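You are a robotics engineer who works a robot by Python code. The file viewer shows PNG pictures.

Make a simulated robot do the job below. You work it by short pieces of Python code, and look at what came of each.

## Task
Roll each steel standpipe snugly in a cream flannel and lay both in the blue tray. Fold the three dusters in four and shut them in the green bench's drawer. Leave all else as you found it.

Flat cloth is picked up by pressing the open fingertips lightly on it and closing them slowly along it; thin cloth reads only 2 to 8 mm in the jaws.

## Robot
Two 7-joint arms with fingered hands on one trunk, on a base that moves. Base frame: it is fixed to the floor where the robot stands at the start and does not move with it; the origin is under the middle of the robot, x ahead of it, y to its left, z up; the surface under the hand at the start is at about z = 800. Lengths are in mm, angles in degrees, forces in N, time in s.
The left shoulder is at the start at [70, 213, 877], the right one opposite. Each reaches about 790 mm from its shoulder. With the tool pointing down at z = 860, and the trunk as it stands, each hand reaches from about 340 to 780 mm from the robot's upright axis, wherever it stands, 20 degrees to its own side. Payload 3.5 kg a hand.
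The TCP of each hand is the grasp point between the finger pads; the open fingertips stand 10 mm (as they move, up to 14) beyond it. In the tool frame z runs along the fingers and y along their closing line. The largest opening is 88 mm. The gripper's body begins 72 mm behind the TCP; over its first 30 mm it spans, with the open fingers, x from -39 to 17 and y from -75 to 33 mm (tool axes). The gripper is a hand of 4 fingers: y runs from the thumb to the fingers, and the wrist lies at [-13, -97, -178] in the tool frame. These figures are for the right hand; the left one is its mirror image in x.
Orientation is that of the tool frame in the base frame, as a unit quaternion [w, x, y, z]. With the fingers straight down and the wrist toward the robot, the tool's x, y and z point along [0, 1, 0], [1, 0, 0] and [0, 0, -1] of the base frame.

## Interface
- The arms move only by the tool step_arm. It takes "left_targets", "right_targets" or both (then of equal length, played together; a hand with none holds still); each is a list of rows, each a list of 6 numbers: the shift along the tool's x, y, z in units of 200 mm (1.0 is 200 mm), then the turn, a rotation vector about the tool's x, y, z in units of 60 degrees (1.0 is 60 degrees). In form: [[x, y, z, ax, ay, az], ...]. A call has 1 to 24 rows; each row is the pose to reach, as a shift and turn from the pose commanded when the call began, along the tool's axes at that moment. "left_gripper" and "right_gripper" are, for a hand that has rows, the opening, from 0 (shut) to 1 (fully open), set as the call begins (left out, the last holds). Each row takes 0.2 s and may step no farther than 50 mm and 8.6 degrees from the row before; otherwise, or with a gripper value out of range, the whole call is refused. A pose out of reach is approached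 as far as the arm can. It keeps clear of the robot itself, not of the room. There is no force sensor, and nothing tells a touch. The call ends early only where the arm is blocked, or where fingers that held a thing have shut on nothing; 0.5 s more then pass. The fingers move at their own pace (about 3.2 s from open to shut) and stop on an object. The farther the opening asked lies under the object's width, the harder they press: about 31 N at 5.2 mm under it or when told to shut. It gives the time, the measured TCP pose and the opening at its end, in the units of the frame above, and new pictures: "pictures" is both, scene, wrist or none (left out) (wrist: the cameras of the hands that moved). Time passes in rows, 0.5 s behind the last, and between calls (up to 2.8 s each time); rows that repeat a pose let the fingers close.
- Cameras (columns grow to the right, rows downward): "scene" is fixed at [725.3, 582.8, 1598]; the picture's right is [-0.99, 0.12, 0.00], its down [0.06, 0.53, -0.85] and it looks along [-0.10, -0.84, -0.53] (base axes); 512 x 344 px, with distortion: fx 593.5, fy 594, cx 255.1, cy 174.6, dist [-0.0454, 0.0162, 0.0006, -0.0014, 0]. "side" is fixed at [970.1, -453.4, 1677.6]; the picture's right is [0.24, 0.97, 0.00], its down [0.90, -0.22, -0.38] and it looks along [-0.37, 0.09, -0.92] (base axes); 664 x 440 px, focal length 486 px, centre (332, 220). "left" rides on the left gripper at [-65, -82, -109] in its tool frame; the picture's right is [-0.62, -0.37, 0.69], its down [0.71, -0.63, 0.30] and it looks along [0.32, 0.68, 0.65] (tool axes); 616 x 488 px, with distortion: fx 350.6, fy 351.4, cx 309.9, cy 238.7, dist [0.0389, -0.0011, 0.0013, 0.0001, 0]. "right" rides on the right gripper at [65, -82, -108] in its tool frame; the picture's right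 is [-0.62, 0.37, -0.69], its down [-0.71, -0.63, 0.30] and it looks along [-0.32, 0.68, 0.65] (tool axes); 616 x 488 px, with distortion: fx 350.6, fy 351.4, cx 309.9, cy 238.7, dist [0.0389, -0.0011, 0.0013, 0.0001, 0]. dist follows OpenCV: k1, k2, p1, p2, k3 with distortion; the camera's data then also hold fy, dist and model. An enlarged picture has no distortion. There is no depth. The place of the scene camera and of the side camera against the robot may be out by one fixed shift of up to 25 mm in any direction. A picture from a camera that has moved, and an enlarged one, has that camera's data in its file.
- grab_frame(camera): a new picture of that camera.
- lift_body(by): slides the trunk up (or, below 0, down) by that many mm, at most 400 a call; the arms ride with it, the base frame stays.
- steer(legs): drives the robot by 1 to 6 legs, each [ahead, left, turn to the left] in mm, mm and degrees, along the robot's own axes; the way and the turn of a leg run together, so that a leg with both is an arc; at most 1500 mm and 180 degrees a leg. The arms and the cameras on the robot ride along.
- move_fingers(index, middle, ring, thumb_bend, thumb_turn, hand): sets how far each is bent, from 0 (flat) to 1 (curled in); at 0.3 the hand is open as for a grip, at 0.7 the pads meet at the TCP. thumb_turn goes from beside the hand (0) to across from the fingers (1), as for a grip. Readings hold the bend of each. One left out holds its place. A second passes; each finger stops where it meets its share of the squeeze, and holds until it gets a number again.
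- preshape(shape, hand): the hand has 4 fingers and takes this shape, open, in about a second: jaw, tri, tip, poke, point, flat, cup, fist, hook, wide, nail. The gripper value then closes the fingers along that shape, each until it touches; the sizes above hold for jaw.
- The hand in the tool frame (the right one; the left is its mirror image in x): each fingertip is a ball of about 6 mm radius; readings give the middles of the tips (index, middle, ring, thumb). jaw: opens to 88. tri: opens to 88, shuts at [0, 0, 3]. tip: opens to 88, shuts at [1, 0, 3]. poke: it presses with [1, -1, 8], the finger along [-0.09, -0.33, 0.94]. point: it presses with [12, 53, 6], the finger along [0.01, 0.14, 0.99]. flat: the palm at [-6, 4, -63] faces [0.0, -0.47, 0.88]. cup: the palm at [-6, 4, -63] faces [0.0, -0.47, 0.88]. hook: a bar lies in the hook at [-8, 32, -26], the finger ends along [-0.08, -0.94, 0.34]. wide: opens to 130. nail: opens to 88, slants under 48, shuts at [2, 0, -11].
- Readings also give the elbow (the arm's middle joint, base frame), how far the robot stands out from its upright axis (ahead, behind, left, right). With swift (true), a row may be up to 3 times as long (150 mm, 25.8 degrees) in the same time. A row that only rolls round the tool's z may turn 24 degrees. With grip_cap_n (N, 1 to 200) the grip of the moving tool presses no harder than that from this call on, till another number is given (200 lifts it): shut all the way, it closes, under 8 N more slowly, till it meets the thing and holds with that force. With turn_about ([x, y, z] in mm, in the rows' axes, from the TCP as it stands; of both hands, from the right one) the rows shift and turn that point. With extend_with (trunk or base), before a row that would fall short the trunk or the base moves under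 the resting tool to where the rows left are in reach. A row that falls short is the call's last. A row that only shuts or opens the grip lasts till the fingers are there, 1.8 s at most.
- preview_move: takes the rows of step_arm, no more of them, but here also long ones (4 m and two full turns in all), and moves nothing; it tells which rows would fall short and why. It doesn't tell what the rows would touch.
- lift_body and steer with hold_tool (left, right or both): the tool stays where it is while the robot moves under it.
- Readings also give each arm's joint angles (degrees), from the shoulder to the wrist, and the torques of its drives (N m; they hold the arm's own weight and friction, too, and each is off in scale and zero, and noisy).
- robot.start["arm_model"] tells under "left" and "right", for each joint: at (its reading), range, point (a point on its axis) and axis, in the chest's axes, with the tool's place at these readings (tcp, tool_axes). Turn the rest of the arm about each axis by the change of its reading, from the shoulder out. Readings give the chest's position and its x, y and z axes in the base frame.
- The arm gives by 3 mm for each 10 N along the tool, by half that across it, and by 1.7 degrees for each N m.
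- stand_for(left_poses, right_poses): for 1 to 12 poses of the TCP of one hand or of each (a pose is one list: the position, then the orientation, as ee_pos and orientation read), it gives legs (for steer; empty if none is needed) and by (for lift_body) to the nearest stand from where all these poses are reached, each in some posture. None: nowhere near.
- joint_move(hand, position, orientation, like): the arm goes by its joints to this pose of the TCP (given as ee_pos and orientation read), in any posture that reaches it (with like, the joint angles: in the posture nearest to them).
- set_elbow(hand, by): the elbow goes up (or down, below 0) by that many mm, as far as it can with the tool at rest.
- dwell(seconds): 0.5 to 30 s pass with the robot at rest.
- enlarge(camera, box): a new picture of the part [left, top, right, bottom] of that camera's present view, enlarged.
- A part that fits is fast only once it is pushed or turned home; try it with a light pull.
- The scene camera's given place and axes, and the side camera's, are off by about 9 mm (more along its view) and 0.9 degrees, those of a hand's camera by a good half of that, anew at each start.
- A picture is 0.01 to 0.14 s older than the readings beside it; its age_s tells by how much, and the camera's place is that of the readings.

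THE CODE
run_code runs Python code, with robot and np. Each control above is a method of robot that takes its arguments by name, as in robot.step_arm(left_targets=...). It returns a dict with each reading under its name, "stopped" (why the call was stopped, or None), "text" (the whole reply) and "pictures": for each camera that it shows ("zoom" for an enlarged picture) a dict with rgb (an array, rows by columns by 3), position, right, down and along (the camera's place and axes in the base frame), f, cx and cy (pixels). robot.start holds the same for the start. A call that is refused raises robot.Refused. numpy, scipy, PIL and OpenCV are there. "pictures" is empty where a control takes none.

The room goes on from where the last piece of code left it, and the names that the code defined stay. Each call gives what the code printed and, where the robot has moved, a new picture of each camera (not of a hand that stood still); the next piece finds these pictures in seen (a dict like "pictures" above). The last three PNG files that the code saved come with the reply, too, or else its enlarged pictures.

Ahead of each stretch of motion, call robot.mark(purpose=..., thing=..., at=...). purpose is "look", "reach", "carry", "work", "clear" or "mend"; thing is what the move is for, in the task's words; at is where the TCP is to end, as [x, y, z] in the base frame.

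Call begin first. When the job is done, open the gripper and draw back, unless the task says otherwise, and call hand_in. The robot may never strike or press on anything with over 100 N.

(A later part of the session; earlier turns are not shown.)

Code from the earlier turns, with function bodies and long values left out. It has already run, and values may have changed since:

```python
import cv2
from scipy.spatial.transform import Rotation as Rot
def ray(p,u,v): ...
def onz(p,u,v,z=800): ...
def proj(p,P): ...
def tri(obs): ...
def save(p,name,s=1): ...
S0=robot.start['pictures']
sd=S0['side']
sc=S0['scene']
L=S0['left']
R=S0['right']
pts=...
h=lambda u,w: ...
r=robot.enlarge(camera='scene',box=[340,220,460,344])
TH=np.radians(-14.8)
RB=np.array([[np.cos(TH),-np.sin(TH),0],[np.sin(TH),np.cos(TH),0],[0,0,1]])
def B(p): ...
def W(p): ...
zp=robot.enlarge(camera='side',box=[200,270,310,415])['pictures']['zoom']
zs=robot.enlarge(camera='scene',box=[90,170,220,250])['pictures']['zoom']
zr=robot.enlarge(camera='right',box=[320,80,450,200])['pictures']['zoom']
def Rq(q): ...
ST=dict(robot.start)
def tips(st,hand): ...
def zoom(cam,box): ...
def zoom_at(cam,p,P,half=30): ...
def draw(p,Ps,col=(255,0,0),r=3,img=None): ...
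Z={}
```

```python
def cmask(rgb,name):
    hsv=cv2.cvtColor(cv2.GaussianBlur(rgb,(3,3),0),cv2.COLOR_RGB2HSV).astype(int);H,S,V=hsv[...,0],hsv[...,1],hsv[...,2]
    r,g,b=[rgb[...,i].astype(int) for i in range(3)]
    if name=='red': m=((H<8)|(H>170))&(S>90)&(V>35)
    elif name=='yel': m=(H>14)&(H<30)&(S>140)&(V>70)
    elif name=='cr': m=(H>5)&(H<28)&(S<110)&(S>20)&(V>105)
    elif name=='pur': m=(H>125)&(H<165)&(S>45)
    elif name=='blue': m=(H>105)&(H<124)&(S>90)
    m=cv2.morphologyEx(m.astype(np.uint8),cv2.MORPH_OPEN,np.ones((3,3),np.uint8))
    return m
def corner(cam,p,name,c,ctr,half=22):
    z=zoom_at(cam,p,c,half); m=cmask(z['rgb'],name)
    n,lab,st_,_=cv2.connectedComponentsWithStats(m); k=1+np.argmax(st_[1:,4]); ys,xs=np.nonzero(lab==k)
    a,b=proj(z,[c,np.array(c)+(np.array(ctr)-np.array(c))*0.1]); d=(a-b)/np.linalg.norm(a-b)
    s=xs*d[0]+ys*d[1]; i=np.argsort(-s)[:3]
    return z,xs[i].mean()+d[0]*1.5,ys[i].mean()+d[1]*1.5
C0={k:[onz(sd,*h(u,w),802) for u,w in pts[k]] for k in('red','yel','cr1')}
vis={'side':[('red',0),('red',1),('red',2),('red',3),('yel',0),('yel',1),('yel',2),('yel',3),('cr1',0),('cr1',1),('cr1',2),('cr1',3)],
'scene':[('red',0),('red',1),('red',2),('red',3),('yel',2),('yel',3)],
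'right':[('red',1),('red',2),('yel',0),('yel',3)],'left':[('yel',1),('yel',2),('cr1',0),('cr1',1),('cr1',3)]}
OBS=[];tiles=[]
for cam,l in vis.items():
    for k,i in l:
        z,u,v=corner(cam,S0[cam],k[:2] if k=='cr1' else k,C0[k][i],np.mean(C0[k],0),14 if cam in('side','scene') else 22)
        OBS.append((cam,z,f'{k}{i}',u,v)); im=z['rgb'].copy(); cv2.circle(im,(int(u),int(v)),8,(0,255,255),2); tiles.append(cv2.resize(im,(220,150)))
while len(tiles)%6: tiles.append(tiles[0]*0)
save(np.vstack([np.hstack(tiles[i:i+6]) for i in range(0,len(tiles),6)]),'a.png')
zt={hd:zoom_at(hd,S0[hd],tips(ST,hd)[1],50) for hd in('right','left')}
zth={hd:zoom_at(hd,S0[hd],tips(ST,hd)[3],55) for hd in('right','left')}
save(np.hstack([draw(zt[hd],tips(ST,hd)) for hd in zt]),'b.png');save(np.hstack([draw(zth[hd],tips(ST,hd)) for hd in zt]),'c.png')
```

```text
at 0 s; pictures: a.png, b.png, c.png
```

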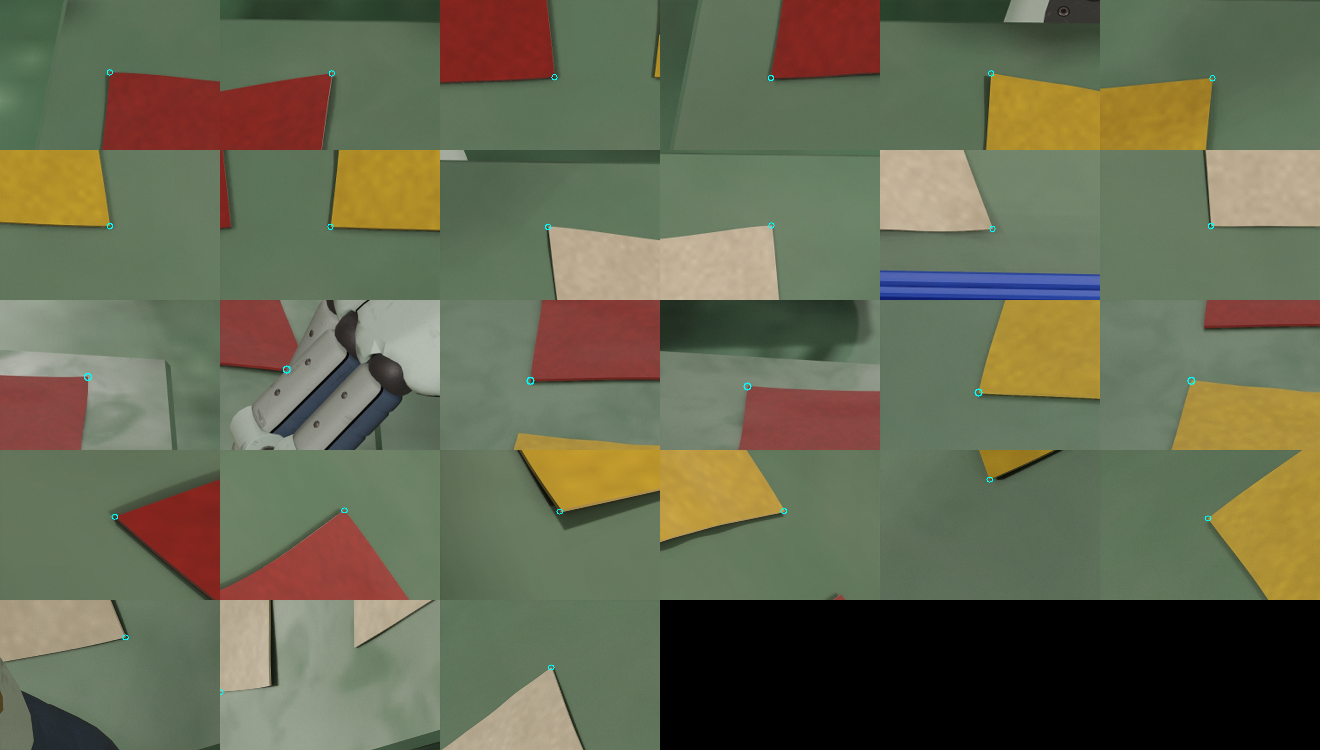

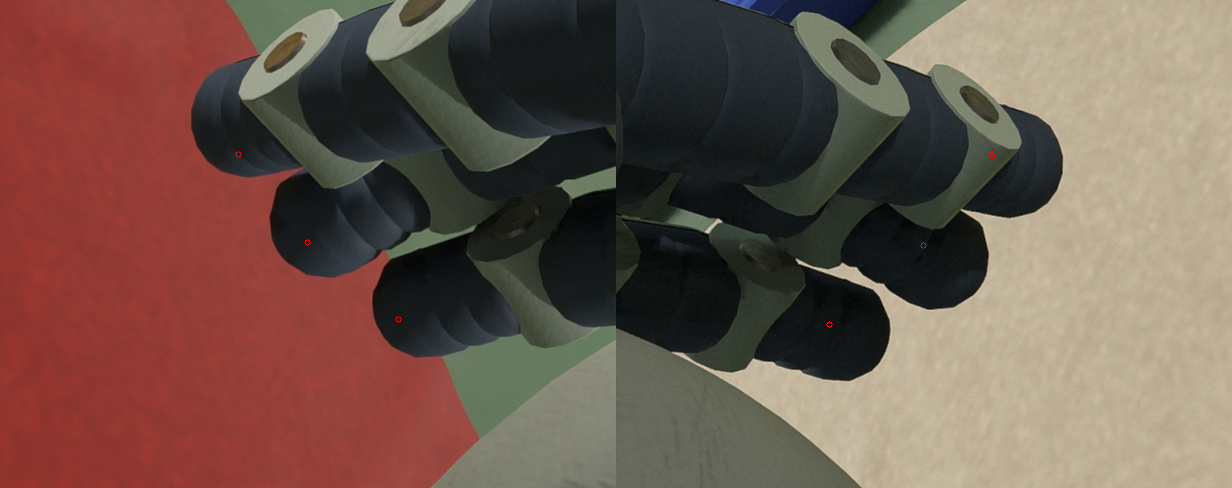

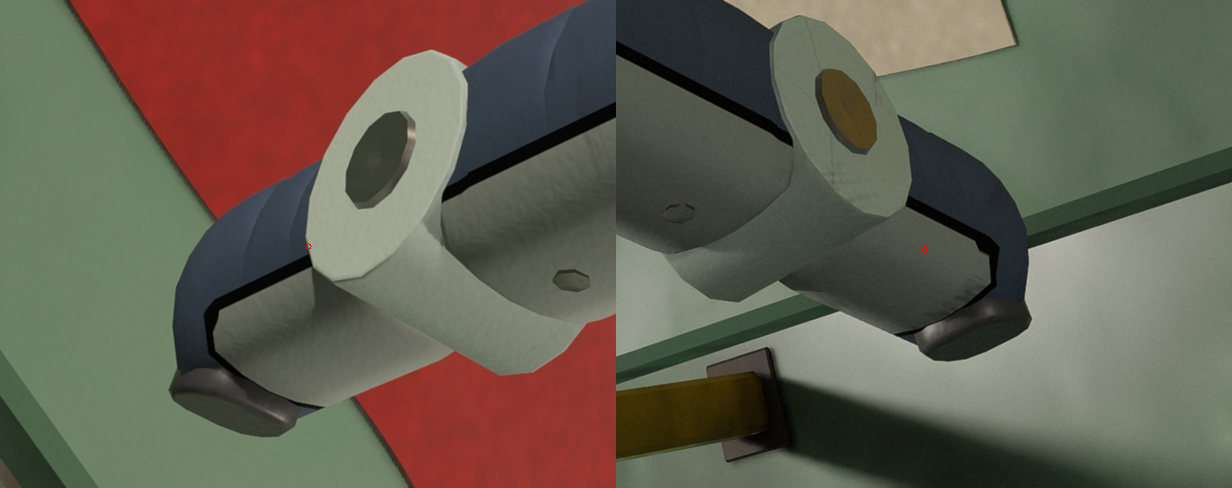

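```python
from scipy.optimize import least_squares
OBS=[o for o in OBS if not (o[0]=='scene' and o[2]=='red1') and not (o[0]=='left' and o[2]=='cr11')]
TOBS=[]
def addtip(cam,p,st,hd,i,u,v,w=1): TOBS.append((cam,p,hd,tips(st,hd)[i],u,v,w))
for i,(u,v) in enumerate([(247,121),(325,222),(427,303)]): addtip('right',zt['right'],ST,'right',i,u,v)
for i,(u,v) in enumerate([(391,161),(317,255),(219,326)]): addtip('left',zt['left'],ST,'left',i,u,v)
addtip('right',zth['right'],ST,'right',3,280,298);addtip('left',zth['left'],ST,'left',3,309,232)
for i,(u,v) in enumerate([(389,208),(339,224),(290,227)]): addtip('side',Z['side','right'],ST,'right',i,u,v)
for i,(u,v) in enumerate([(302,209),(349,203),(403,188)]): addtip('side',Z['side','left'],ST,'left',i,u,v)
addtip('scene',Z['scene','right'],ST,'right',0,129,190);addtip('scene',Z['scene','right'],ST,'right',3,354,166)
addtip('scene',Z['scene','left'],ST,'left',2,107,212);addtip('scene',Z['scene','left'],ST,'left',3,404,137)
CAL={c:np.zeros(6) for c in('side','scene','left','right')}
def fix(p,cam,c=None,off=0):
    c=CAL[cam] if c is None else c
    M=np.stack([p['right'],p['down'],p['along']],1); q=dict(p)
    M2=M@Rot.from_rotvec(np.radians(c[3:])).as_matrix()
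    q['position']=np.array(p['position'])+M@c[:3]+off; q['right'],q['down'],q['along']=M2.T
    return q
print([np.round(np.array(Z['side','right'][k])-S0['side'][k],3) for k in('along','right')], Z['side','right']['cx'])
names=sorted({o[2] for o in OBS}); cams=list(CAL)
def res(x):
    c={k:x[6*i:6*i+6] for i,k in enumerate(cams)}; ao={'left':x[24:27],'right':x[27:30]}; zt_=x[30]; P=x[31:].reshape(-1,3); r=[]
    for cam,p,n,u,v in OBS:
        q=fix(p,cam,c[cam],ao.get(cam,0)); X=P[names.index(n)]; d=np.linalg.norm(X-q['position'])
        r+=list((proj(q,X)[0]-[u,v])/p['f']*d/0.6)
    for cam,p,hd,X,u,v,w in TOBS:
        q=fix(p,cam,c[cam],ao.get(cam,0)); X=X+ao[hd]; d=np.linalg.norm(X-q['position'])
        r+=list((proj(q,X)[0]-[u,v])/p['f']*d/(0.7 if cam==hd else 1.0))
    for k in cams:
        r+=list(c[k][:3]/(12 if k in('side','scene') else 3)); r+=list(c[k][3:]/(0.6 if k in('side','scene') else .35))
    r+=list(x[24:30]/2.2); r+=list((P[:,2]-zt_)/0.8); r.append((zt_-802)/10)
    return np.array(r)
x0=np.r_[np.zeros(30),802,np.ravel([C0[n[:-1]][int(n[-1])] for n in names])]
s=least_squares(res,x0); x=s.x; print('cost',s.cost,len(s.fun),np.abs(s.fun).max())
for i,k in enumerate(cams): CAL[k]=x[6*i:6*i+6]; print(k,np.round(CAL[k],2).tolist())
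print('arm off',x[24:30],'cloth top z',x[30], np.sqrt(np.linalg.inv(s.jac.T@s.jac)[30,30]))
CP={n:B(x[31:].reshape(-1,3)[i]) for i,n in enumerate(names)}
for n in names: print(n,CP[n])
```

```text
[array([0., 0., 0.]), array([0., 0., 0.])] 883.3
cost 19.85589763168636 129 3.432818599841957
side [5.58, -5.03, 9.8, -0.32, -0.52, -0.18]
scene [7.35, 10.34, 7.29, 0.64, -0.03, 0.68]
left [-1.54, 0.11, -3.63, 0.27, 0.3, 0.15]
right [0.11, 2.02, 10.3, -0.09, -0.3, -0.01]
arm off [-2.  -0.8  0.9  2.5  0.5 -0.4] cloth top z 804.9148760664599 1.9801300456387347
cr10 [443.6 115.2 804.7]
cr11 [446.1 388.  804.9]
cr12 [747.7 383.  804.9]
cr13 [746.  108.2 804.9]
red0 [ 450.8 -576.2  804.9]
red1 [ 438.6 -295.1  804.6]
red2 [ 721.8 -288.2  804.6]
red3 [ 733.7 -569.4  804.9]
yel0 [ 438.6 -234.   805.2]
yel1 [451.2  47.2 805.3]
yel2 [733.7  30.1 805.3]
yel3 [ 721.2 -251.6  804.8]
at 0 s; pictures: none, as the robot has not moved
```

```python
fzp,fzs,fzr=fix(zp,'side'),fix(zs,'scene'),fix(zr,'right',off=x[27:30])
def T3(obs):
    X,e=tri(obs); return B(X),e
print('A near',T3([(fzp,*h(777,83)),(fzs,*h(828,376)),(fzr,*h(365,470))]))
print('A far',T3([(fzp,*h(772,814)),(fzs,*h(125,352)),(fzr,*h(708,235))]))
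print('B near',T3([(fzp,*h(565,93)),(fzs,*h(861,254)),(fzr,*h(531,760))]))
print('B far',T3([(fzp,*h(539,823)),(fzs,*h(187,228)),(fzr,*h(835,470))]))
print('dia',np.linalg.norm(onz(fzp,*h(467,826),832)-onz(fzp,*h(611,821),832)))
print('rail top',T3([(fzp,*h(872,158)),(fzr,*h(285,352)),(fzs,*h(745,455))]),T3([(fzp,*h(876,733)),(fzr,*h(575,190)),(fzs,*h(187,440))]))
zt1=zoom('side',[530,245,664,420]); zt2=zoom('left',[160,80,300,210]); zh=zoom('right',[0,290,160,488])
save(zt1,'a.png',1.5);save(zt2,'b.png',1.5);save(zh,'c.png',1.5)
```

```text
A near (array([ 828.9, -299.4,  831.1]), [0.3, 0.3, 0.3])
A far (array([1029.2, -286.2,  832.7]), [1.3, 1.1, 0.7])
B near (array([ 832.9, -361.3,  830.7]), [0.3, 0.2, 0.3])
B far (array([1032.6, -348.6,  833. ]), [0.8, 0.6, 0.2])
dia 38.31904689619643
rail top (array([ 847.2, -272.1,  820. ]), [0.8, 1.1, 1.3]) (array([1006. , -262.3,  819.6]), [1.0, 0.1, 1.1])
at 0 s; pictures: a.png, b.png, c.png
```

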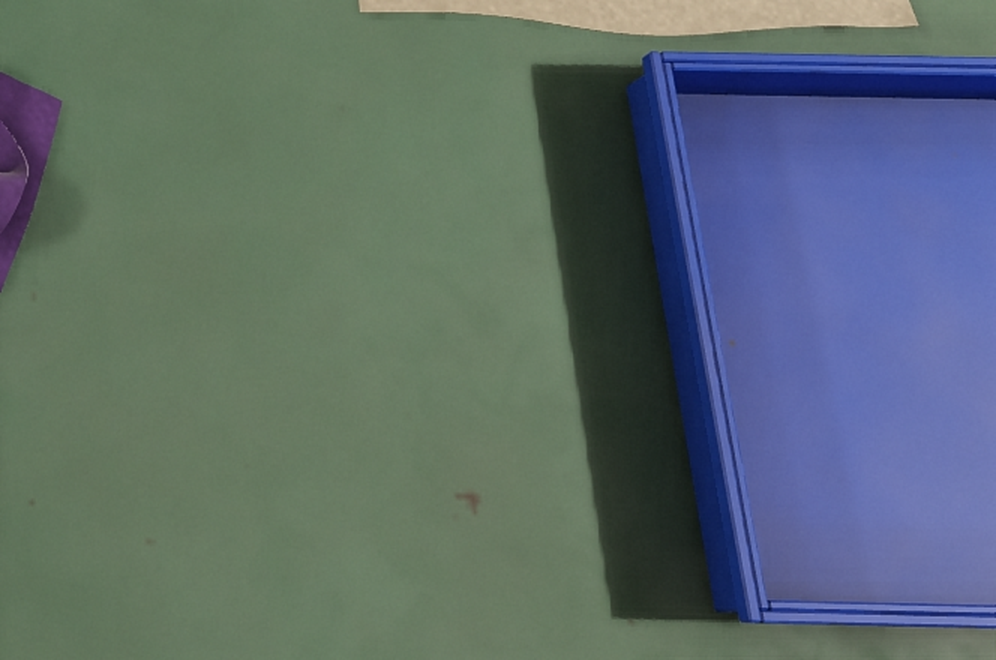

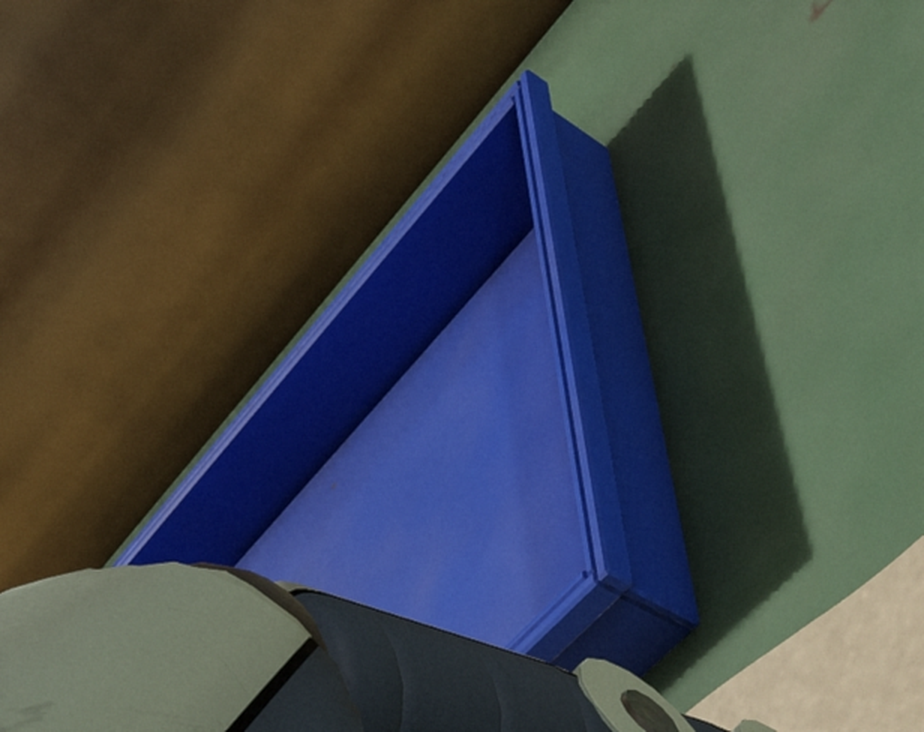

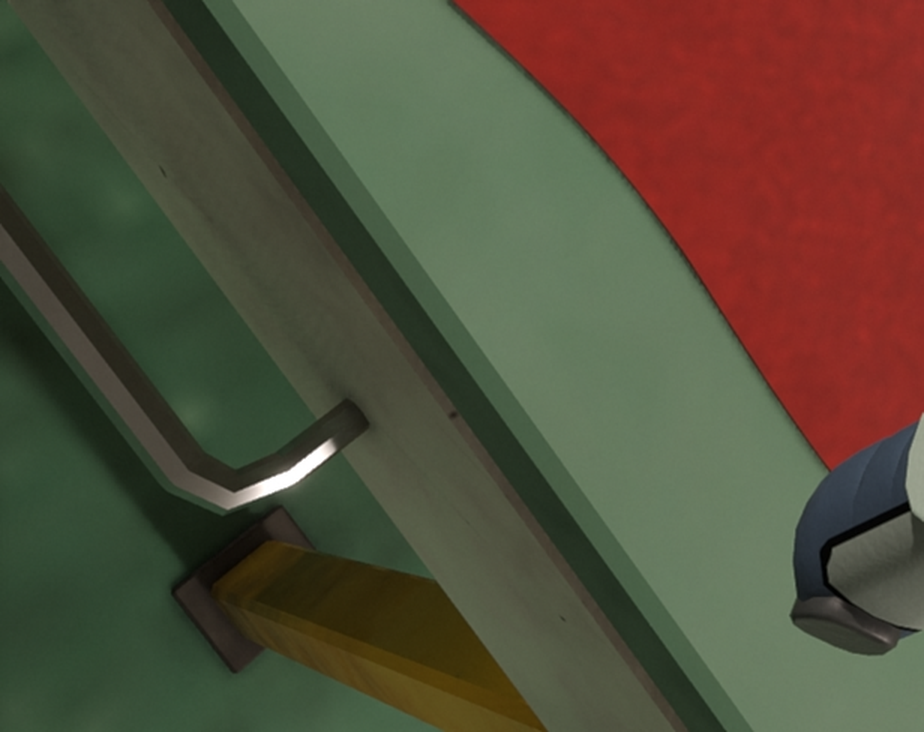

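```python
h15=lambda u,w:((u+.5)/1.5-.5,(w+.5)/1.5-.5)
f1,f2,fh=fix(zt1,'side'),fix(zt2,'left',off=x[24:27]),fix(zh,'right',off=x[27:30])
print('tray rim near',T3([(f1,*h15(651,52)),(f2,*h15(606,586))]),'far',T3([(f1,*h15(748,621)),(f2,*h15(526,71))]))
print('tray foot',B(onz(f2,*h15(697,627),803)),B(onz(f2,*h15(608,148),803)))
fsd=fix(sd,'side');fsc=fix(sc,'scene');fL=fix(L,'left',off=x[24:27]);fR=fix(R,'right',off=x[27:30])
print('edge',[B(onz(fsd,*h(u,w),803)) for u,w in pts['edge']])
print('cr2',[B(onz(fL,u,w,805)) for u,w in [(209,457),(122,488)]],B(onz(fsd,*h(1276,228),805)))
print('back wall',B(onz(fsc,0,311,803)),B(onz(fsc,113,152,803)),B(onz(fL,312,1,803)))
zh2=zoom('scene',[360,240,440,325]); save(zh2,'a.png',2); fh2=fix(zh2,'scene')
for z_ in (740,720,700,680): print(z_,B(onz(fh,*h15(176,475),z_)),B(onz(fh,*h15(355,415),z_)),B(onz(fsc,388,258,z_)),B(onz(fsc,393.5,303,z_)))
print('leg foot',B(onz(fh,*h15(245,590),5)),B(onz(fL,346,460,5)))
zb=zoom('side',[300,0,490,110]); save(zb,'b.png',2)
AM=robot.start['arm_model']
def fk(hd,q,allp=False):
    m=AM[hd];Rm=np.eye(3);t=np.zeros(3);ps=[];ax=[]
    for i in range(7):
        p=Rm@np.array(m['point'][i])+t;a=Rm@np.array(m['axis'][i]);a/=np.linalg.norm(a);ps.append(p);ax.append(a)
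        Ri=Rot.from_rotvec(a*np.radians(q[i]-m['at'][i])).as_matrix();Rm=Ri@Rm;t=Ri@(t-p)+p
    P=Rm@np.array(m['tcp'])+t;Ro=Rm@np.array(m['tool_axes']).T
    return (P,Ro,np.array(ps),np.array(ax)) if allp else (P,Ro)
print(fk('left',ST['left_joint angles'])[1].round(2),Rq(ST['left_orientation']).round(2))
print(fk('right',[0,0,0,2,0,0,0],True)[2],fk('right',[0,0,0,2,0,0,0]))
```

```text
tray rim near (array([775.5, 231.6, 841.6]), [0.9, 0.9]) far (array([1025.8,  229.1,  845.4]), [0.6, 0.6])
tray foot [784.9 237.2 803. ] [1029.4  237.3  803. ]
edge [array([ 413.5, -601.6,  803. ]), array([412. , 499.8, 803. ]), array([1087.7, -600.8,  803. ])]
cr2 [array([444.6, 436.3, 805. ]), array([454.6, 699.4, 805. ])] [442.1 437.5 805. ]
back wall [1132.2   14.1  803. ] [1126.  -597.6  803. ] [1139.8   40.7  803. ]
740 [ 374.9 -371.5  740. ] [ 403.5 -384.   740. ] [ 398.6 -309.7  740. ] [ 395.1 -166.8  740. ]
720 [ 377.  -374.3  720. ] [ 407.3 -387.5  720. ] [ 395.1 -334.7  720. ] [ 391.6 -188.4  720. ]
700 [ 379.2 -377.   700. ] [ 411.1 -391.   700. ] [ 391.6 -359.7  700. ] [ 388. -210.  700.]
680 [ 381.4 -379.7  680. ] [ 415.  -394.4  680. ] [ 388.2 -384.7  680. ] [ 384.5 -231.6  680. ]
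leg foot [ 447.5 -555.4    5. ] [453. 853.   5.]
[[-0.  1.  0.]
 [ 1.  0. -0.]
 [-0.  0. -1.]] [[-0.  1.  0.]
 [ 1.  0.  0.]
 [-0.  0. -1.]]
[[  68.5 -143.9    0.5]
 [  68.5 -211.4    0.6]
 [  68.7 -211.5  -87.9]
 [  40.1 -211.8 -294.6]
 [  61.6 -212.2 -517. ]
 [  59.2 -212.3 -589.3]
 [  57.4 -212.4 -644.2]] (array([  22.9, -200.1, -788.5]), array([[-0. ,  0.8, -0.6],
       [ 1. , -0. , -0. ],
       [-0. , -0.6, -0.8]]))
at 0 s; pictures: a.png, b.png
```

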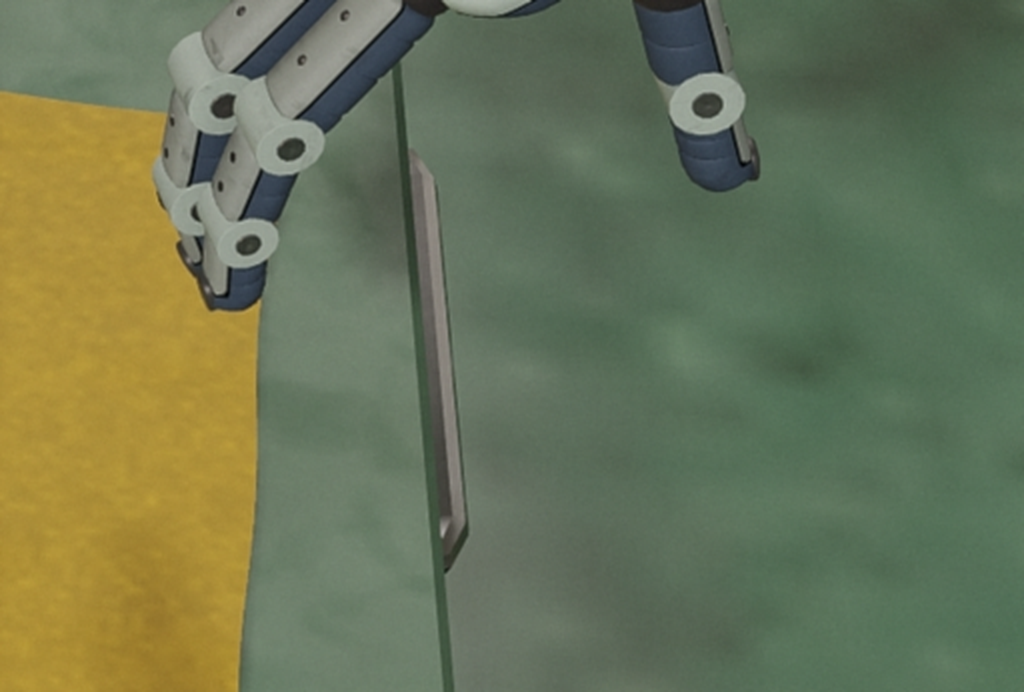

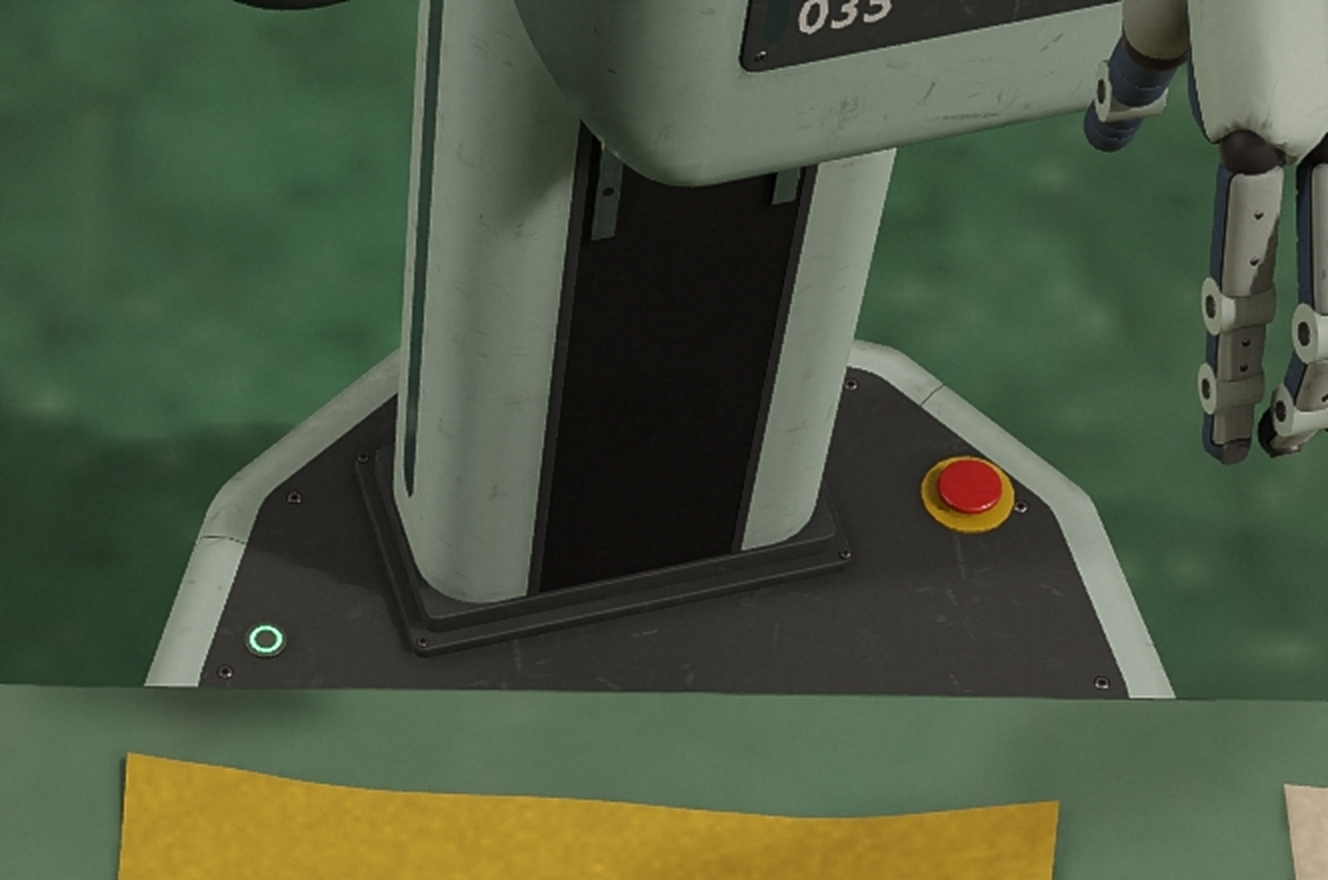

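```python
fzb=fix(zb,'side')
print('chest low edge',[(z_,onz(fzb,*h(690,187),z_),onz(fzb,*h(1090,115),z_)) for z_ in (650,700,750,800)])
print('column plate',[(z_,onz(fzb,*h(422,650),z_),onz(fzb,*h(850,562),z_)) for z_ in (150,200,250,300)])
print('mid leg px',proj(fL,W([[450,150,5],[450,150,300],[450,150,600]])),proj(fR,W([[450,-300,5],[450,150,5]])))
R0=np.array([[0,1,0],[1,0,0],[0,0,-1.]]).T
def ori(yaw=0,pitch=0,roll=0):
    # in bench/robot axes. yaw: about up; pitch>0: fingers swing forward (toward tool y); roll: about tool y, >0 fingertips swing to tool +x
    return Rot.from_euler('z',yaw,degrees=True).as_matrix()@R0@Rot.from_euler('x',-pitch,degrees=True).as_matrix()@Rot.from_euler('y',roll,degrees=True).as_matrix()
def ik(hd,P,Rm,q0,wmid=0.02):
    lo,hi=np.array(AM[hd]['range']).T; mid=(lo+hi)/2
    def f(q):
        p,r=fk(hd,q); return np.r_[(p-P),Rot.from_matrix(r@Rm.T).as_rotvec()*200,wmid*50*((q-mid)/((hi-lo)/2))**3]
    s=least_squares(f,np.clip(q0,lo+1,hi-1),bounds=(lo,hi),max_nfev=60); q=s.x
    return q,np.linalg.norm(s.fun[:6]),min((q-lo).min(),(hi-q).min())
import time;t0=time.time()
for H in (1050,1150,1250):
    print('H',H)
    for X in (260,330,450,600,700):
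        out=[]
        for yw,pt in ((0,0),(30,0),(30,-35),(30,30),(90,0)):
            q,e,m=ik('right',np.array([X,-90,815-H]),ori(yw,pt),[60,40,-40,80,-30,-30,0])
            out.append(f'{m:3.0f}' if e<1 else '  -')
        print(X,out)
print(time.time()-t0)
```

```text
chest low edge [(650, array([ 54.6, -49.3, 650. ]), array([ 57.5, 112.2, 650. ])), (700, array([ 99.1, -68.8, 700. ]), array([101.8,  84.8, 700. ])), (750, array([143.6, -88.2, 750. ]), array([146.2,  57.5, 750. ])), (800, array([ 188.2, -107.6,  800. ]), array([190.6,  30.1, 800. ]))]
column plate [(150, array([-116.5,  -87. ,  150. ]), array([-116.6,  154.8,  150. ])), (200, array([-81. , -98.8, 200. ]), array([-81.1, 135. , 200. ])), (250, array([ -45.5, -110.6,  250. ]), array([-45.6, 115.3, 250. ])), (300, array([  -9.9, -122.4,  300. ]), array([-10.1,  95.5, 300. ]))]
mid leg px [[563.1 398.7]
 [526.1 395.2]
 [459.2 389.1]] [[ -11.3  359.3]
 [-161.6  177. ]]
H 1050
260 ['  -', '  -', '  3', '  -', '  -']
330 ['  -', '  -', ' 18', '  -', ' 10']
450 [' 17', ' 17', ' 33', '  8', ' 38']
600 [' 31', ' 40', ' 12', ' 41', ' 33']
700 [' 21', ' 29', '  -', ' 41', '  -']
H 1150
260 ['  -', '  -', ' 11', '  -', '  5']
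330 ['  4', '  3', ' 24', '  5', ' 18']
450 [' 26', ' 25', ' 31', ' 23', ' 41']
600 [' 31', ' 40', ' 11', ' 46', ' 33']
700 [' 17', ' 24', '  -', ' 37', '  -']
H 1250
260 [' 13', ' 13', ' 25', ' 11', ' 21']
330 [' 12', ' 19', ' 34', ' 21', ' 32']
450 [' 30', ' 39', ' 28', ' 27', ' 40']
600 [' 28', ' 33', '  -', ' 42', '  -']
700 ['  -', '  -', '  -', ' 14', '  -']
4.69239068031311
at 0 s; pictures: none, as the robot has not moved
```

```python
def Rz(a): return Rot.from_euler('z',a,degrees=True).as_matrix()
SEED={'right':[50,40,-40,70,-20,-30,0],'left':[50,40,40,70,20,-30,0]}
def reach(hd,stand,H,P,Rm):
    Ms=Rz(stand[2]); q,e,m=ik(hd,Ms.T@(np.array(P,float)-[stand[0],stand[1],H]),Ms.T@Rm,SEED[hd]); return q,e,m
def fm(r): return f'{r[2]:3.0f}/e{r[0][3]:3.0f}' if r[1]<1.5 else f'   -{r[1]:4.0f}'
for H in (1100,1150,1200):
  for su in (260,290,320):
    st=(su,-235,-5)
    print(H,su,[fm(reach('right',st,H,[925,-355.5,838],ori(93.6,0,-t))) for t in (0,8,15)],[fm(reach('left',st,H,[922,-293,838],ori(-86.3,0,t))) for t in (0,8,15)])
print(ori(93.6,0,-15)[:,2]*10)
for H in (1150,1200):
  for su in (100,140,180):
    st=(su,250,0)
    print(H,su,[fm(reach('right',st,H,P,Rm)) for P,Rm in [([470,175,812],ori(20)),([600,175,850],ori(0,-35)),([490,175,850],ori(20,28)),([750,250,830],ori(0,10)),([840,350,835],ori(0,25)),([920,350,835],ori(0,30))]])
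```

```text
1100 260 ['   -  33', '   -  16', ' 10/e 12'] ['   -  14', ' 18/e 25', ' 24/e 43']
1100 290 ['   -  12', ' 26/e 28', ' 30/e 43'] [' 20/e 32', ' 26/e 49', ' 30/e 59']
1100 320 [' 28/e 33', ' 31/e 50', ' 34/e 61'] [' 27/e 51', ' 31/e 62', ' 34/e 71']
1150 260 ['   -  40', '   -  23', '   -   8'] ['   -  20', '   -   4', ' 21/e 36']
1150 290 ['   -  19', '   -   2', ' 29/e 37'] [' 13/e 15', ' 24/e 43', ' 28/e 54']
1150 320 [' 20/e 22', ' 30/e 44', ' 31/e 55'] [' 25/e 46', ' 30/e 58', ' 32/e 66']
1200 260 ['   -  49', '   -  32', '   -  18'] ['   -  30', '   -  14', ' 12/e 14']
1200 290 ['   -  28', '   -  11', ' 22/e 24'] ['   -  10', ' 20/e 31', ' 25/e 46']
1200 320 ['   -   8', ' 28/e 34', ' 31/e 47'] [' 22/e 36', ' 27/e 51', ' 30/e 60']
[ 2.6  0.2 -9.7]
1150 100 [' 10/e134', ' 26/e 78', '  5/e139', ' 21/e 61', '   -  27', '   -  87']
1150 140 ['  4/e140', ' 29/e 91', '  0/e144', ' 23/e 75', '  3/e 22', '   -  55']
1150 180 ['   -   8', ' 33/e102', '   -  16', ' 21/e 86', ' 12/e 47', '   -  24']
1200 100 [' 17/e127', ' 26/e 73', ' 12/e129', ' 19/e 54', '   -  44', '   - 105']
1200 140 [' 12/e132', ' 29/e 87', ' 10/e134', ' 22/e 69', '   -  14', '   -  73']
1200 180 ['  6/e138', ' 31/e 98', '  3/e138', ' 23/e 80', ' 10/e 37', '   -  42']
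at 0 s; pictures: none, as the robot has not moved
```

```python
from scipy.spatial.transform import Slerp
from scipy.interpolate import PchipInterpolator
CMD={}; LOG=[]
def meas(hd,st=None):
    st=st or ST; return B(st[hd+'_ee_pos']),RB.T@Rq(st[hd+'_orientation'])
def sync(hds=('left','right')):
    for hd in hds: CMD[hd]=meas(hd)
def upd(r):
    for k,v in r.items():
        if k not in('pictures',): ST[k]=v
    LOG.append({k:v for k,v in r.items() if k not in('pictures','text')})
    if r.get('stopped'): print('STOPPED:',r['stopped'])
    return r
def btips(hd): return B(tips(ST,hd))
def ypr(Rm):
    # inverse of ori
    a=Rot.from_matrix(R0.T@Rm).as_euler('ZXY',degrees=True); return np.array([-a[0],-a[1],a[2]])
def stand():
    x_,y_,a=ST['robot x, y, heading']; p=B([x_,y_,0]); return np.array([p[0],p[1],a-np.degrees(TH)])
def rep(hds=('left','right'),full=False):
    print('t',ST['time'],'stand',stand(),'H',ST['chest position'][2])
    for hd in hds:
        p,Rm=meas(hd); print(' ',hd,p,'ypr',ypr(Rm),'err',p-CMD[hd][0],'w',ST[hd+'_width'],'q',np.round(ST[hd+'_joint angles']).astype(int).tolist())
        if full: print('    tips',ST[hd+'_fingertips'],'z',btips(hd)[:,2],'bend',ST[hd+'_bend'],'tq',ST[hd+'_joint torques'])
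def ang(A,Bm): return np.degrees(Rot.from_matrix(A.T@Bm).magnitude())
def mkpath(start,wps,v=45,a=7.8,n=None,ein=2,eout=3):
    P=[np.array(start[0],float)];Rs=[start[1]];s=[0]
    for p,Rm in wps:
        p=np.array(p,float);Rm=Rs[-1] if Rm is None else Rm
        c=max(np.linalg.norm(p-P[-1])/v,ang(Rs[-1],Rm)/a,1e-3);P.append(p);Rs.append(Rm);s.append(s[-1]+c)
    f=PchipInterpolator(s,np.array(P));sl=Slerp(s,Rot.from_matrix(np.array(Rs)))
    ss=np.linspace(0,s[-1],600);pp=f(ss);rr=sl(ss)
    d=np.maximum(np.linalg.norm(np.diff(pp,axis=0),axis=1)/v,np.degrees((rr[:-1].inv()*rr[1:]).magnitude())/a)+1e-9
    cs=np.r_[0,np.cumsum(d)]
    def prof(n):
        i=np.arange(n); return np.minimum(1,np.minimum((i+1)/(ein+1),(n-i)/(eout+1)))
    if n is None:
        n=1
        while prof(n).sum()<cs[-1]-1e-6: n+=1
    w=np.cumsum(prof(n));u=np.clip(np.interp(w/w[-1]*cs[-1],cs,ss),0,s[-1])
    return [(f(t),sl(t).as_matrix()) for t in u]
def torows(hd,poses):
    p0,Rm=CMD[hd]
    return [[float(t) for t in np.r_[Rm.T@(np.array(p)-p0)/200,np.degrees(Rot.from_matrix(Rm.T@Q).as_rotvec())/60]] for p,Q in poses]
def play(left=None,right=None,gl=None,gr=None,pics=None,**kw):
    seq={k:list(v) for k,v in(('left',left),('right',right)) if v}
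    n=max(len(v) for v in seq.values())
    for k in seq: seq[k]+=[seq[k][-1]]*(n-len(seq[k]))
    nch=-(-n//24); cuts=np.linspace(0,n,nch+1).round().astype(int)
    for j in range(nch):
        a={k+'_targets':torows(k,v[cuts[j]:cuts[j+1]]) for k,v in seq.items()}
        if j==0:
            if gl is not None: a['left_gripper']=float(np.clip(gl/88,0,1))
            if gr is not None: a['right_gripper']=float(np.clip(gr/88,0,1))
        if pics and j==nch-1: a['pictures']=pics
        r=upd(robot.step_arm(**a,**kw))
        for k,v in seq.items(): CMD[k]=(np.array(v[cuts[j+1]-1][0],float),v[cuts[j+1]-1][1])
        if r['stopped'] or 'short' in r['text']:
            print(r['text'][:700]); break
    return r
def plan2(left=None,right=None,**k):
    w={h_:v for h_,v in(('left',left),('right',right)) if v}
    n=max(len(mkpath(CMD[h_],v,**k)) for h_,v in w.items())
    return {h_:mkpath(CMD[h_],v,n=n,**k) for h_,v in w.items()}
def go(left=None,right=None,gl=None,gr=None,pics=None,v=45,a=7.8,ein=2,eout=3,**kw):
    return play(**plan2(left,right,v=v,a=a,ein=ein,eout=eout),gl=gl,gr=gr,pics=pics,**kw)
def prev(left=None,right=None):
    a={k+'_targets':torows(k,[(p,Q) for p,Q in v]) for k,v in(('left',left),('right',right)) if v}
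    print(robot.preview_move(**a)['text'])
def mark(purpose,thing,at): robot.mark(purpose=purpose,thing=thing,at=[float(round(t,1)) for t in W(at)])
def leg(a,b):
    # leg from stand a to stand b (arc model: way and turn run together)
    d=Rz(a[2]).T@np.array([b[0]-a[0],b[1]-a[1],0]);t=np.radians(b[2]-a[2])
    if abs(t)>1e-4:
        M=np.array([[np.sin(t),-(1-np.cos(t))],[1-np.cos(t),np.sin(t)]])/t; d=np.linalg.solve(M,d[:2])
    return [float(d[0]),float(d[1]),float(b[2]-a[2])]
def drive(*sts,**kw):
    a=stand();legs=[]
    for b in sts: legs.append(leg(a,b));a=b
    r=upd(robot.steer(legs=legs,**kw));sync();return r
def grab(cam): return fix(robot.grab_frame(camera=cam)['pictures'][cam],cam)
def bz(p,u,v,z): return B(onz(p,u,v,z))
sync();print(ypr(ori(30,20,8)));rep()
print('base outline',[onz(fzb,*h(u,v),255)[:2] for u,v in [(225,485),(145,686),(395,350),(1090,495),(1175,697)]])
mark('reach','steel standpipes',[925,-355,838])
r=upd(robot.lift_body(by=273,hold_tool='both'));print(r['text']);rep()
```

```text
[30. 20.  8.]
t 0.0 stand [ 1.6  0.9 14.8] H 876.6
  left [ 437.7   34.8 1006.5] ypr [15.3  0.2 -0. ] err [0. 0. 0.] w 87.6 q [163, -14, 65, 63, 76, -46, -14]
  right [ 425.6 -364.4  985.6] ypr [15.1  0.2 -0. ] err [0. 0. 0.] w 87.6 q [170, 1, -85, 92, -82, -42, -5]
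base outline [array([-165.3, -184. ]), array([ -54.1, -252.1]), array([-228.9,  -77. ]), array([-52.7, 245.3]), array([ 75.5, 245.8])]
time: 4.7
left_ee_pos: [431.6, -78.4, 1006.0]
left_orientation: [-0.001, 0.705, 0.71, 0.001]
left_width: 87.6
left_shape: jaw
left_bend: [0.3, 0.3, 0.3, 0.3, 0.97]
left_fingertips: [[-4.9, 49.2, 1.7], [8.8, 50.1, 3.0], [22.4, 50.0, -0.2], [-0.1, -49.6, 1.3]]
left_joint angles: [136.3, -10.4, 68.3, 105.9, 65.3, -2.6, 25.5]
left_joint torques: [9.65, 7.68, 3.37, -4.3, 0.35, 0.62, 0.01]
left_elbow: [274.9, 132.9, 1348.1]
right_ee_pos: [318.6, -461.4, 985.2]
right_orientation: [0.001, 0.706, 0.708, 0.004]
right_width: 87.8
right_shape: jaw
right_bend: [0.3, 0.3, 0.3, 0.3, 0.97]
right_fingertips: [[4.4, 48.5, 1.9], [-9.3, 49.7, 3.3], [-22.9, 50.0, 0.7], [0.4, -49.3, 0.9]]
right_joint angles: [143.1, 15.0, -79.8, 128.4, -69.6, -3.2, -52.6]
right_joint torques: [6.77, -5.36, -2.57, -2.95, -0.88, 0.2, 0.03]
right_elbow: [240.9, -317.1, 1368.0]
trunk travel left (down, up): [-713.0, 127.0]
robot x, y, heading: [1.8, 0.5, 0.0]
stands out: [490.0, 260.0, 270.0, 520.0]
chest position: [2.9, -2.1, 1148.8]
chest axes: [[1.0, 0.0, -0.0024], [0.0, 1.0, 0.0019], [0.0024, -0.0019, 1.0]]
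t 4.7 stand [ 1.6  0.9 14.8] H 1148.8
  left [ 437.3   34.5 1006. ] ypr [15.2  0.   0.2] err [-0.4 -0.3 -0.5] w 87.6 q [136, -10, 68, 106, 65, -3, 26]
  right [ 425.9 -364.7  985.2] ypr [15.   0.4  0.2] err [ 0.3 -0.3 -0.4] w 87.8 q [143, 15, -80, 128, -70, -3, -53]
at 5 s; pictures: scene, side
```

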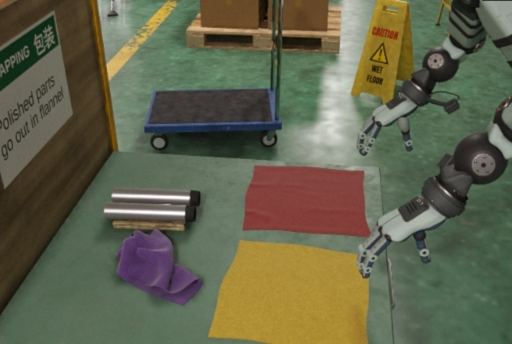

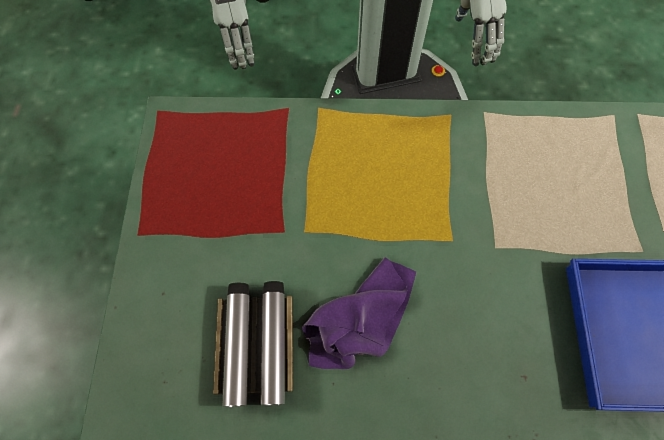

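```python
mark('reach','steel standpipes',[742,-295,1006])
r=drive((325,-200,-3));print(r['text'][:300]);rep()
for H_ in (1149,):
    st=stand();print([fm(reach('right',st,H_,[925,-355.5,838],ori(93.6,0,-t))) for t in (0,8,15)],[fm(reach('left',st,H_,[922,-293,838],ori(-86.3,0,t))) for t in (0,8,15)])
prev(right=[([925,-355.5,900],ori(93.6,0,-8)),([925,-355.5,838],ori(93.6,0,-8))],left=[([800,-60,1000],ori(-45,0,4))])
```

```text
time: 7.8
left_ee_pos: [648.9, -480.9, 1006.3]
left_orientation: [-0.001, 0.805, 0.593, 0.001]
left_width: 87.6
left_shape: jaw
left_bend: [0.3, 0.3, 0.3, 0.3, 0.97]
left_fingertips: [[-4.9, 49.2, 1.7], [8.8, 50.1, 3.0], [22.4, 50.0, -0.2], [-0.1, -49.6, 1.3]]
left_joint angles: [136.3, -10.4, 68.3,
t 7.8 stand [ 323.  -200.9   -2.6] H 1148.6
  left [ 750.2 -299.2 1006.3] ypr [-2.4 -0.   0.2] err [0. 0. 0.] w 87.6 q [136, -10, 68, 106, 65, -3, 26]
  right [ 618.8 -676.   985.7] ypr [-2.7  0.1  0.1] err [0. 0. 0.] w 87.8 q [143, 15, -80, 128, -70, -3, -52]
[' 32/e 34', ' 36/e 48', ' 37/e 59'] [' 14/e 33', ' 20/e 48', ' 24/e 57']
Traceback (most recent call last):
  File "code13", line 6, in <module>
    prev(right=[([925,-355.5,900],ori(93.6,0,-8)),([925,-355.5,838],ori(93.6,0,-8))],left=[([800,-60,1000],ori(-45,0,4))])
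    ~~~~^^^^^^^^^^^^^^^^^^^^^^^^^^^^^^^^^^^^^^^^^^^^^^^^^^^^^^^^^^^^^^^^^^^^^^^^^^^^^^^^^^^^^^^^^^^^^^^^^^^^^^^^^^^^^^^^^^
  File "code12", line 70, in prev
    print(robot.preview_move(**a)['text'])
          ~~~~~~~~~~~~~~~~~~^^^^^
Refused: give rows for one hand, or as many for the one as for the other
at 8 s; pictures: scene, right, left, side
```

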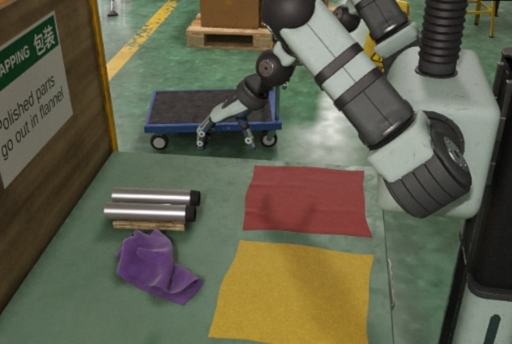

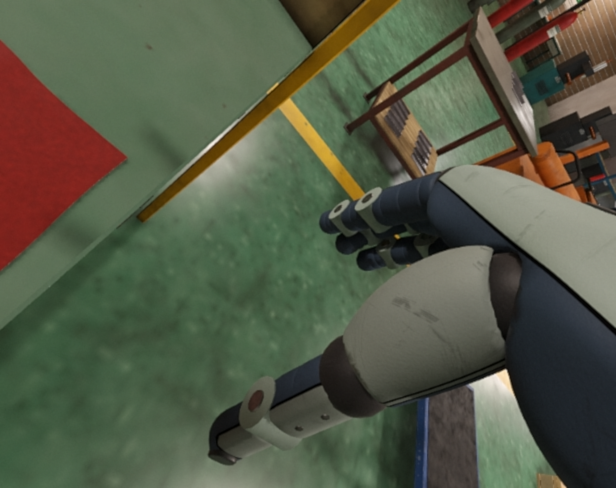

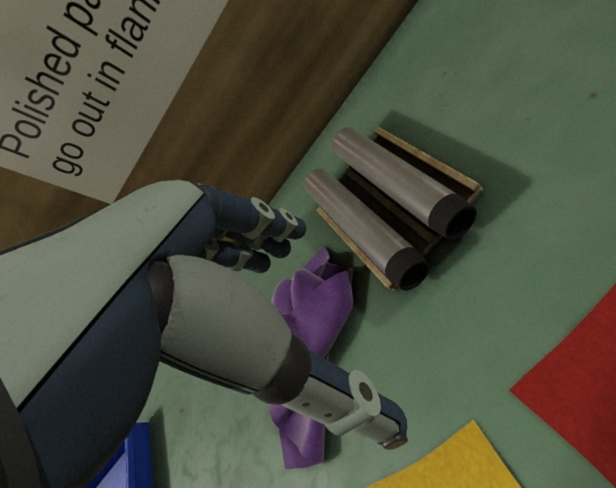

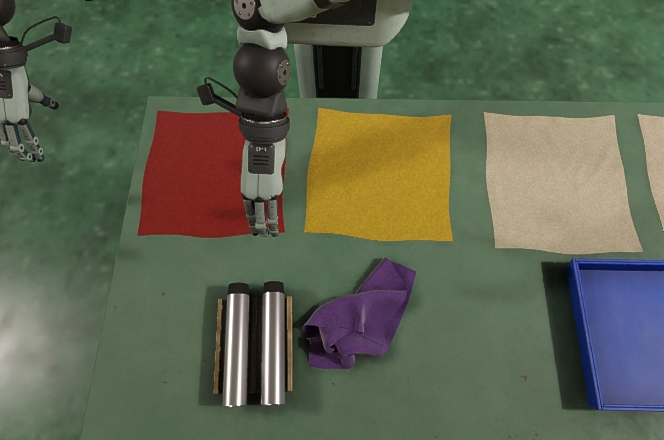

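```python
pL=fix(seen['left'],'left')
print('left cam: A near',bz(pL,414,275,831),'B near',bz(pL,461,222,831),'red2',bz(pL,510,390,805),CP['red2'],'yel3',bz(pL,474,420,805),CP['yel3'])
OA=ori(-86.3,0,8);OBp=ori(93.6,0,-8)
prev(left=[([860,-293,950],ori(-60,0,5)),([922,-293,880],OA),([922,-293,838],OA)])
prev(right=[([800,-520,960],ori(50,0,-5)),([925,-355.5,900],OBp),([925,-355.5,838],OBp)])
```

```text
left cam: A near [ 830.7 -300.7  831. ] B near [ 833.8 -362.2  831. ] red2 [ 723.6 -290.1  805. ] [ 721.8 -288.2  804.6] yel3 [ 723.1 -253.2  805. ] [ 721.2 -251.6  804.8]
every row is in reach
left fingertips at the last pose, as now bent (base frame): [[802.0, -565.0, 836.0], [816.0, -569.0, 837.0], [829.0, -572.0, 842.0], [826.0, -469.0, 837.0]]
every row is in reach
right fingertips at the last pose, as now bent (base frame): [[808.0, -530.0, 836.0], [822.0, -532.0, 837.0], [835.0, -535.0, 842.0], [794.0, -628.0, 838.0]]
at 8 s; pictures: scene, side
```

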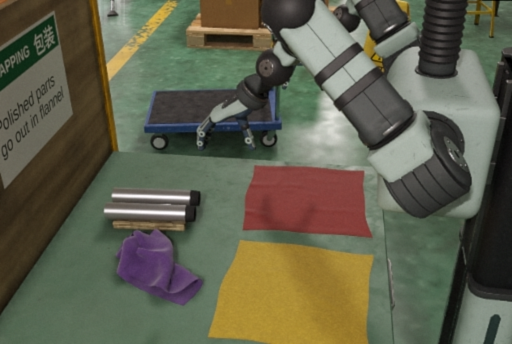

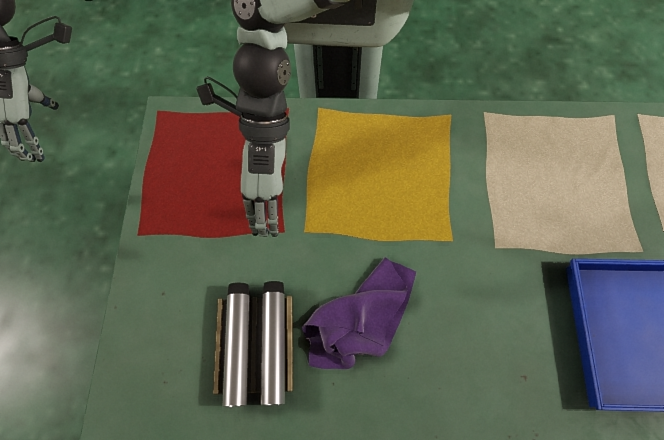

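```python
mark('reach','steel standpipe',[923,-294,838])
r=go(left=[([880,-294,945],ori(-65,0,6)),([923,-294,878],OA)],gl=52)
rep(('left',),True)
z=fix(zoom('side',[220,290,340,390]),'side'); save(draw(z,tips(ST,'left')),'a.png',1.5)
z2=fix(zoom('scene',[80,150,230,250]),'scene'); save(draw(z2,tips(ST,'left')),'b.png',2)
print(btips('left'))
```

```text
t 11.6 stand [ 323.  -200.9   -2.6] H 1148.8
  left [ 923.5 -293.4  878.7] ypr [-86.2  -0.1   8.1] err [0.5 0.6 0.7] w 51.5 q [103, -3, 39, 57, 4, -32, -82]
    tips [[-4.6, 31.3, 2.3], [9.1, 32.4, 3.1], [23.1, 33.2, -0.5], [-0.4, -32.1, 2.5]] z [875.7 876.9 882.4 876.2] bend [0.47, 0.46, 0.46, 0.47, 1.0] tq [17.06, 2.01, 4.08, -4.04, -0.95, 0.17, 0.07]
[[ 921.3 -324.9  875.7]
 [ 935.  -325.1  876.9]
 [ 948.4 -325.1  882.4]
 [ 921.3 -261.4  876.2]]
at 12 s; pictures: scene, left, side, a.png, b.png
```

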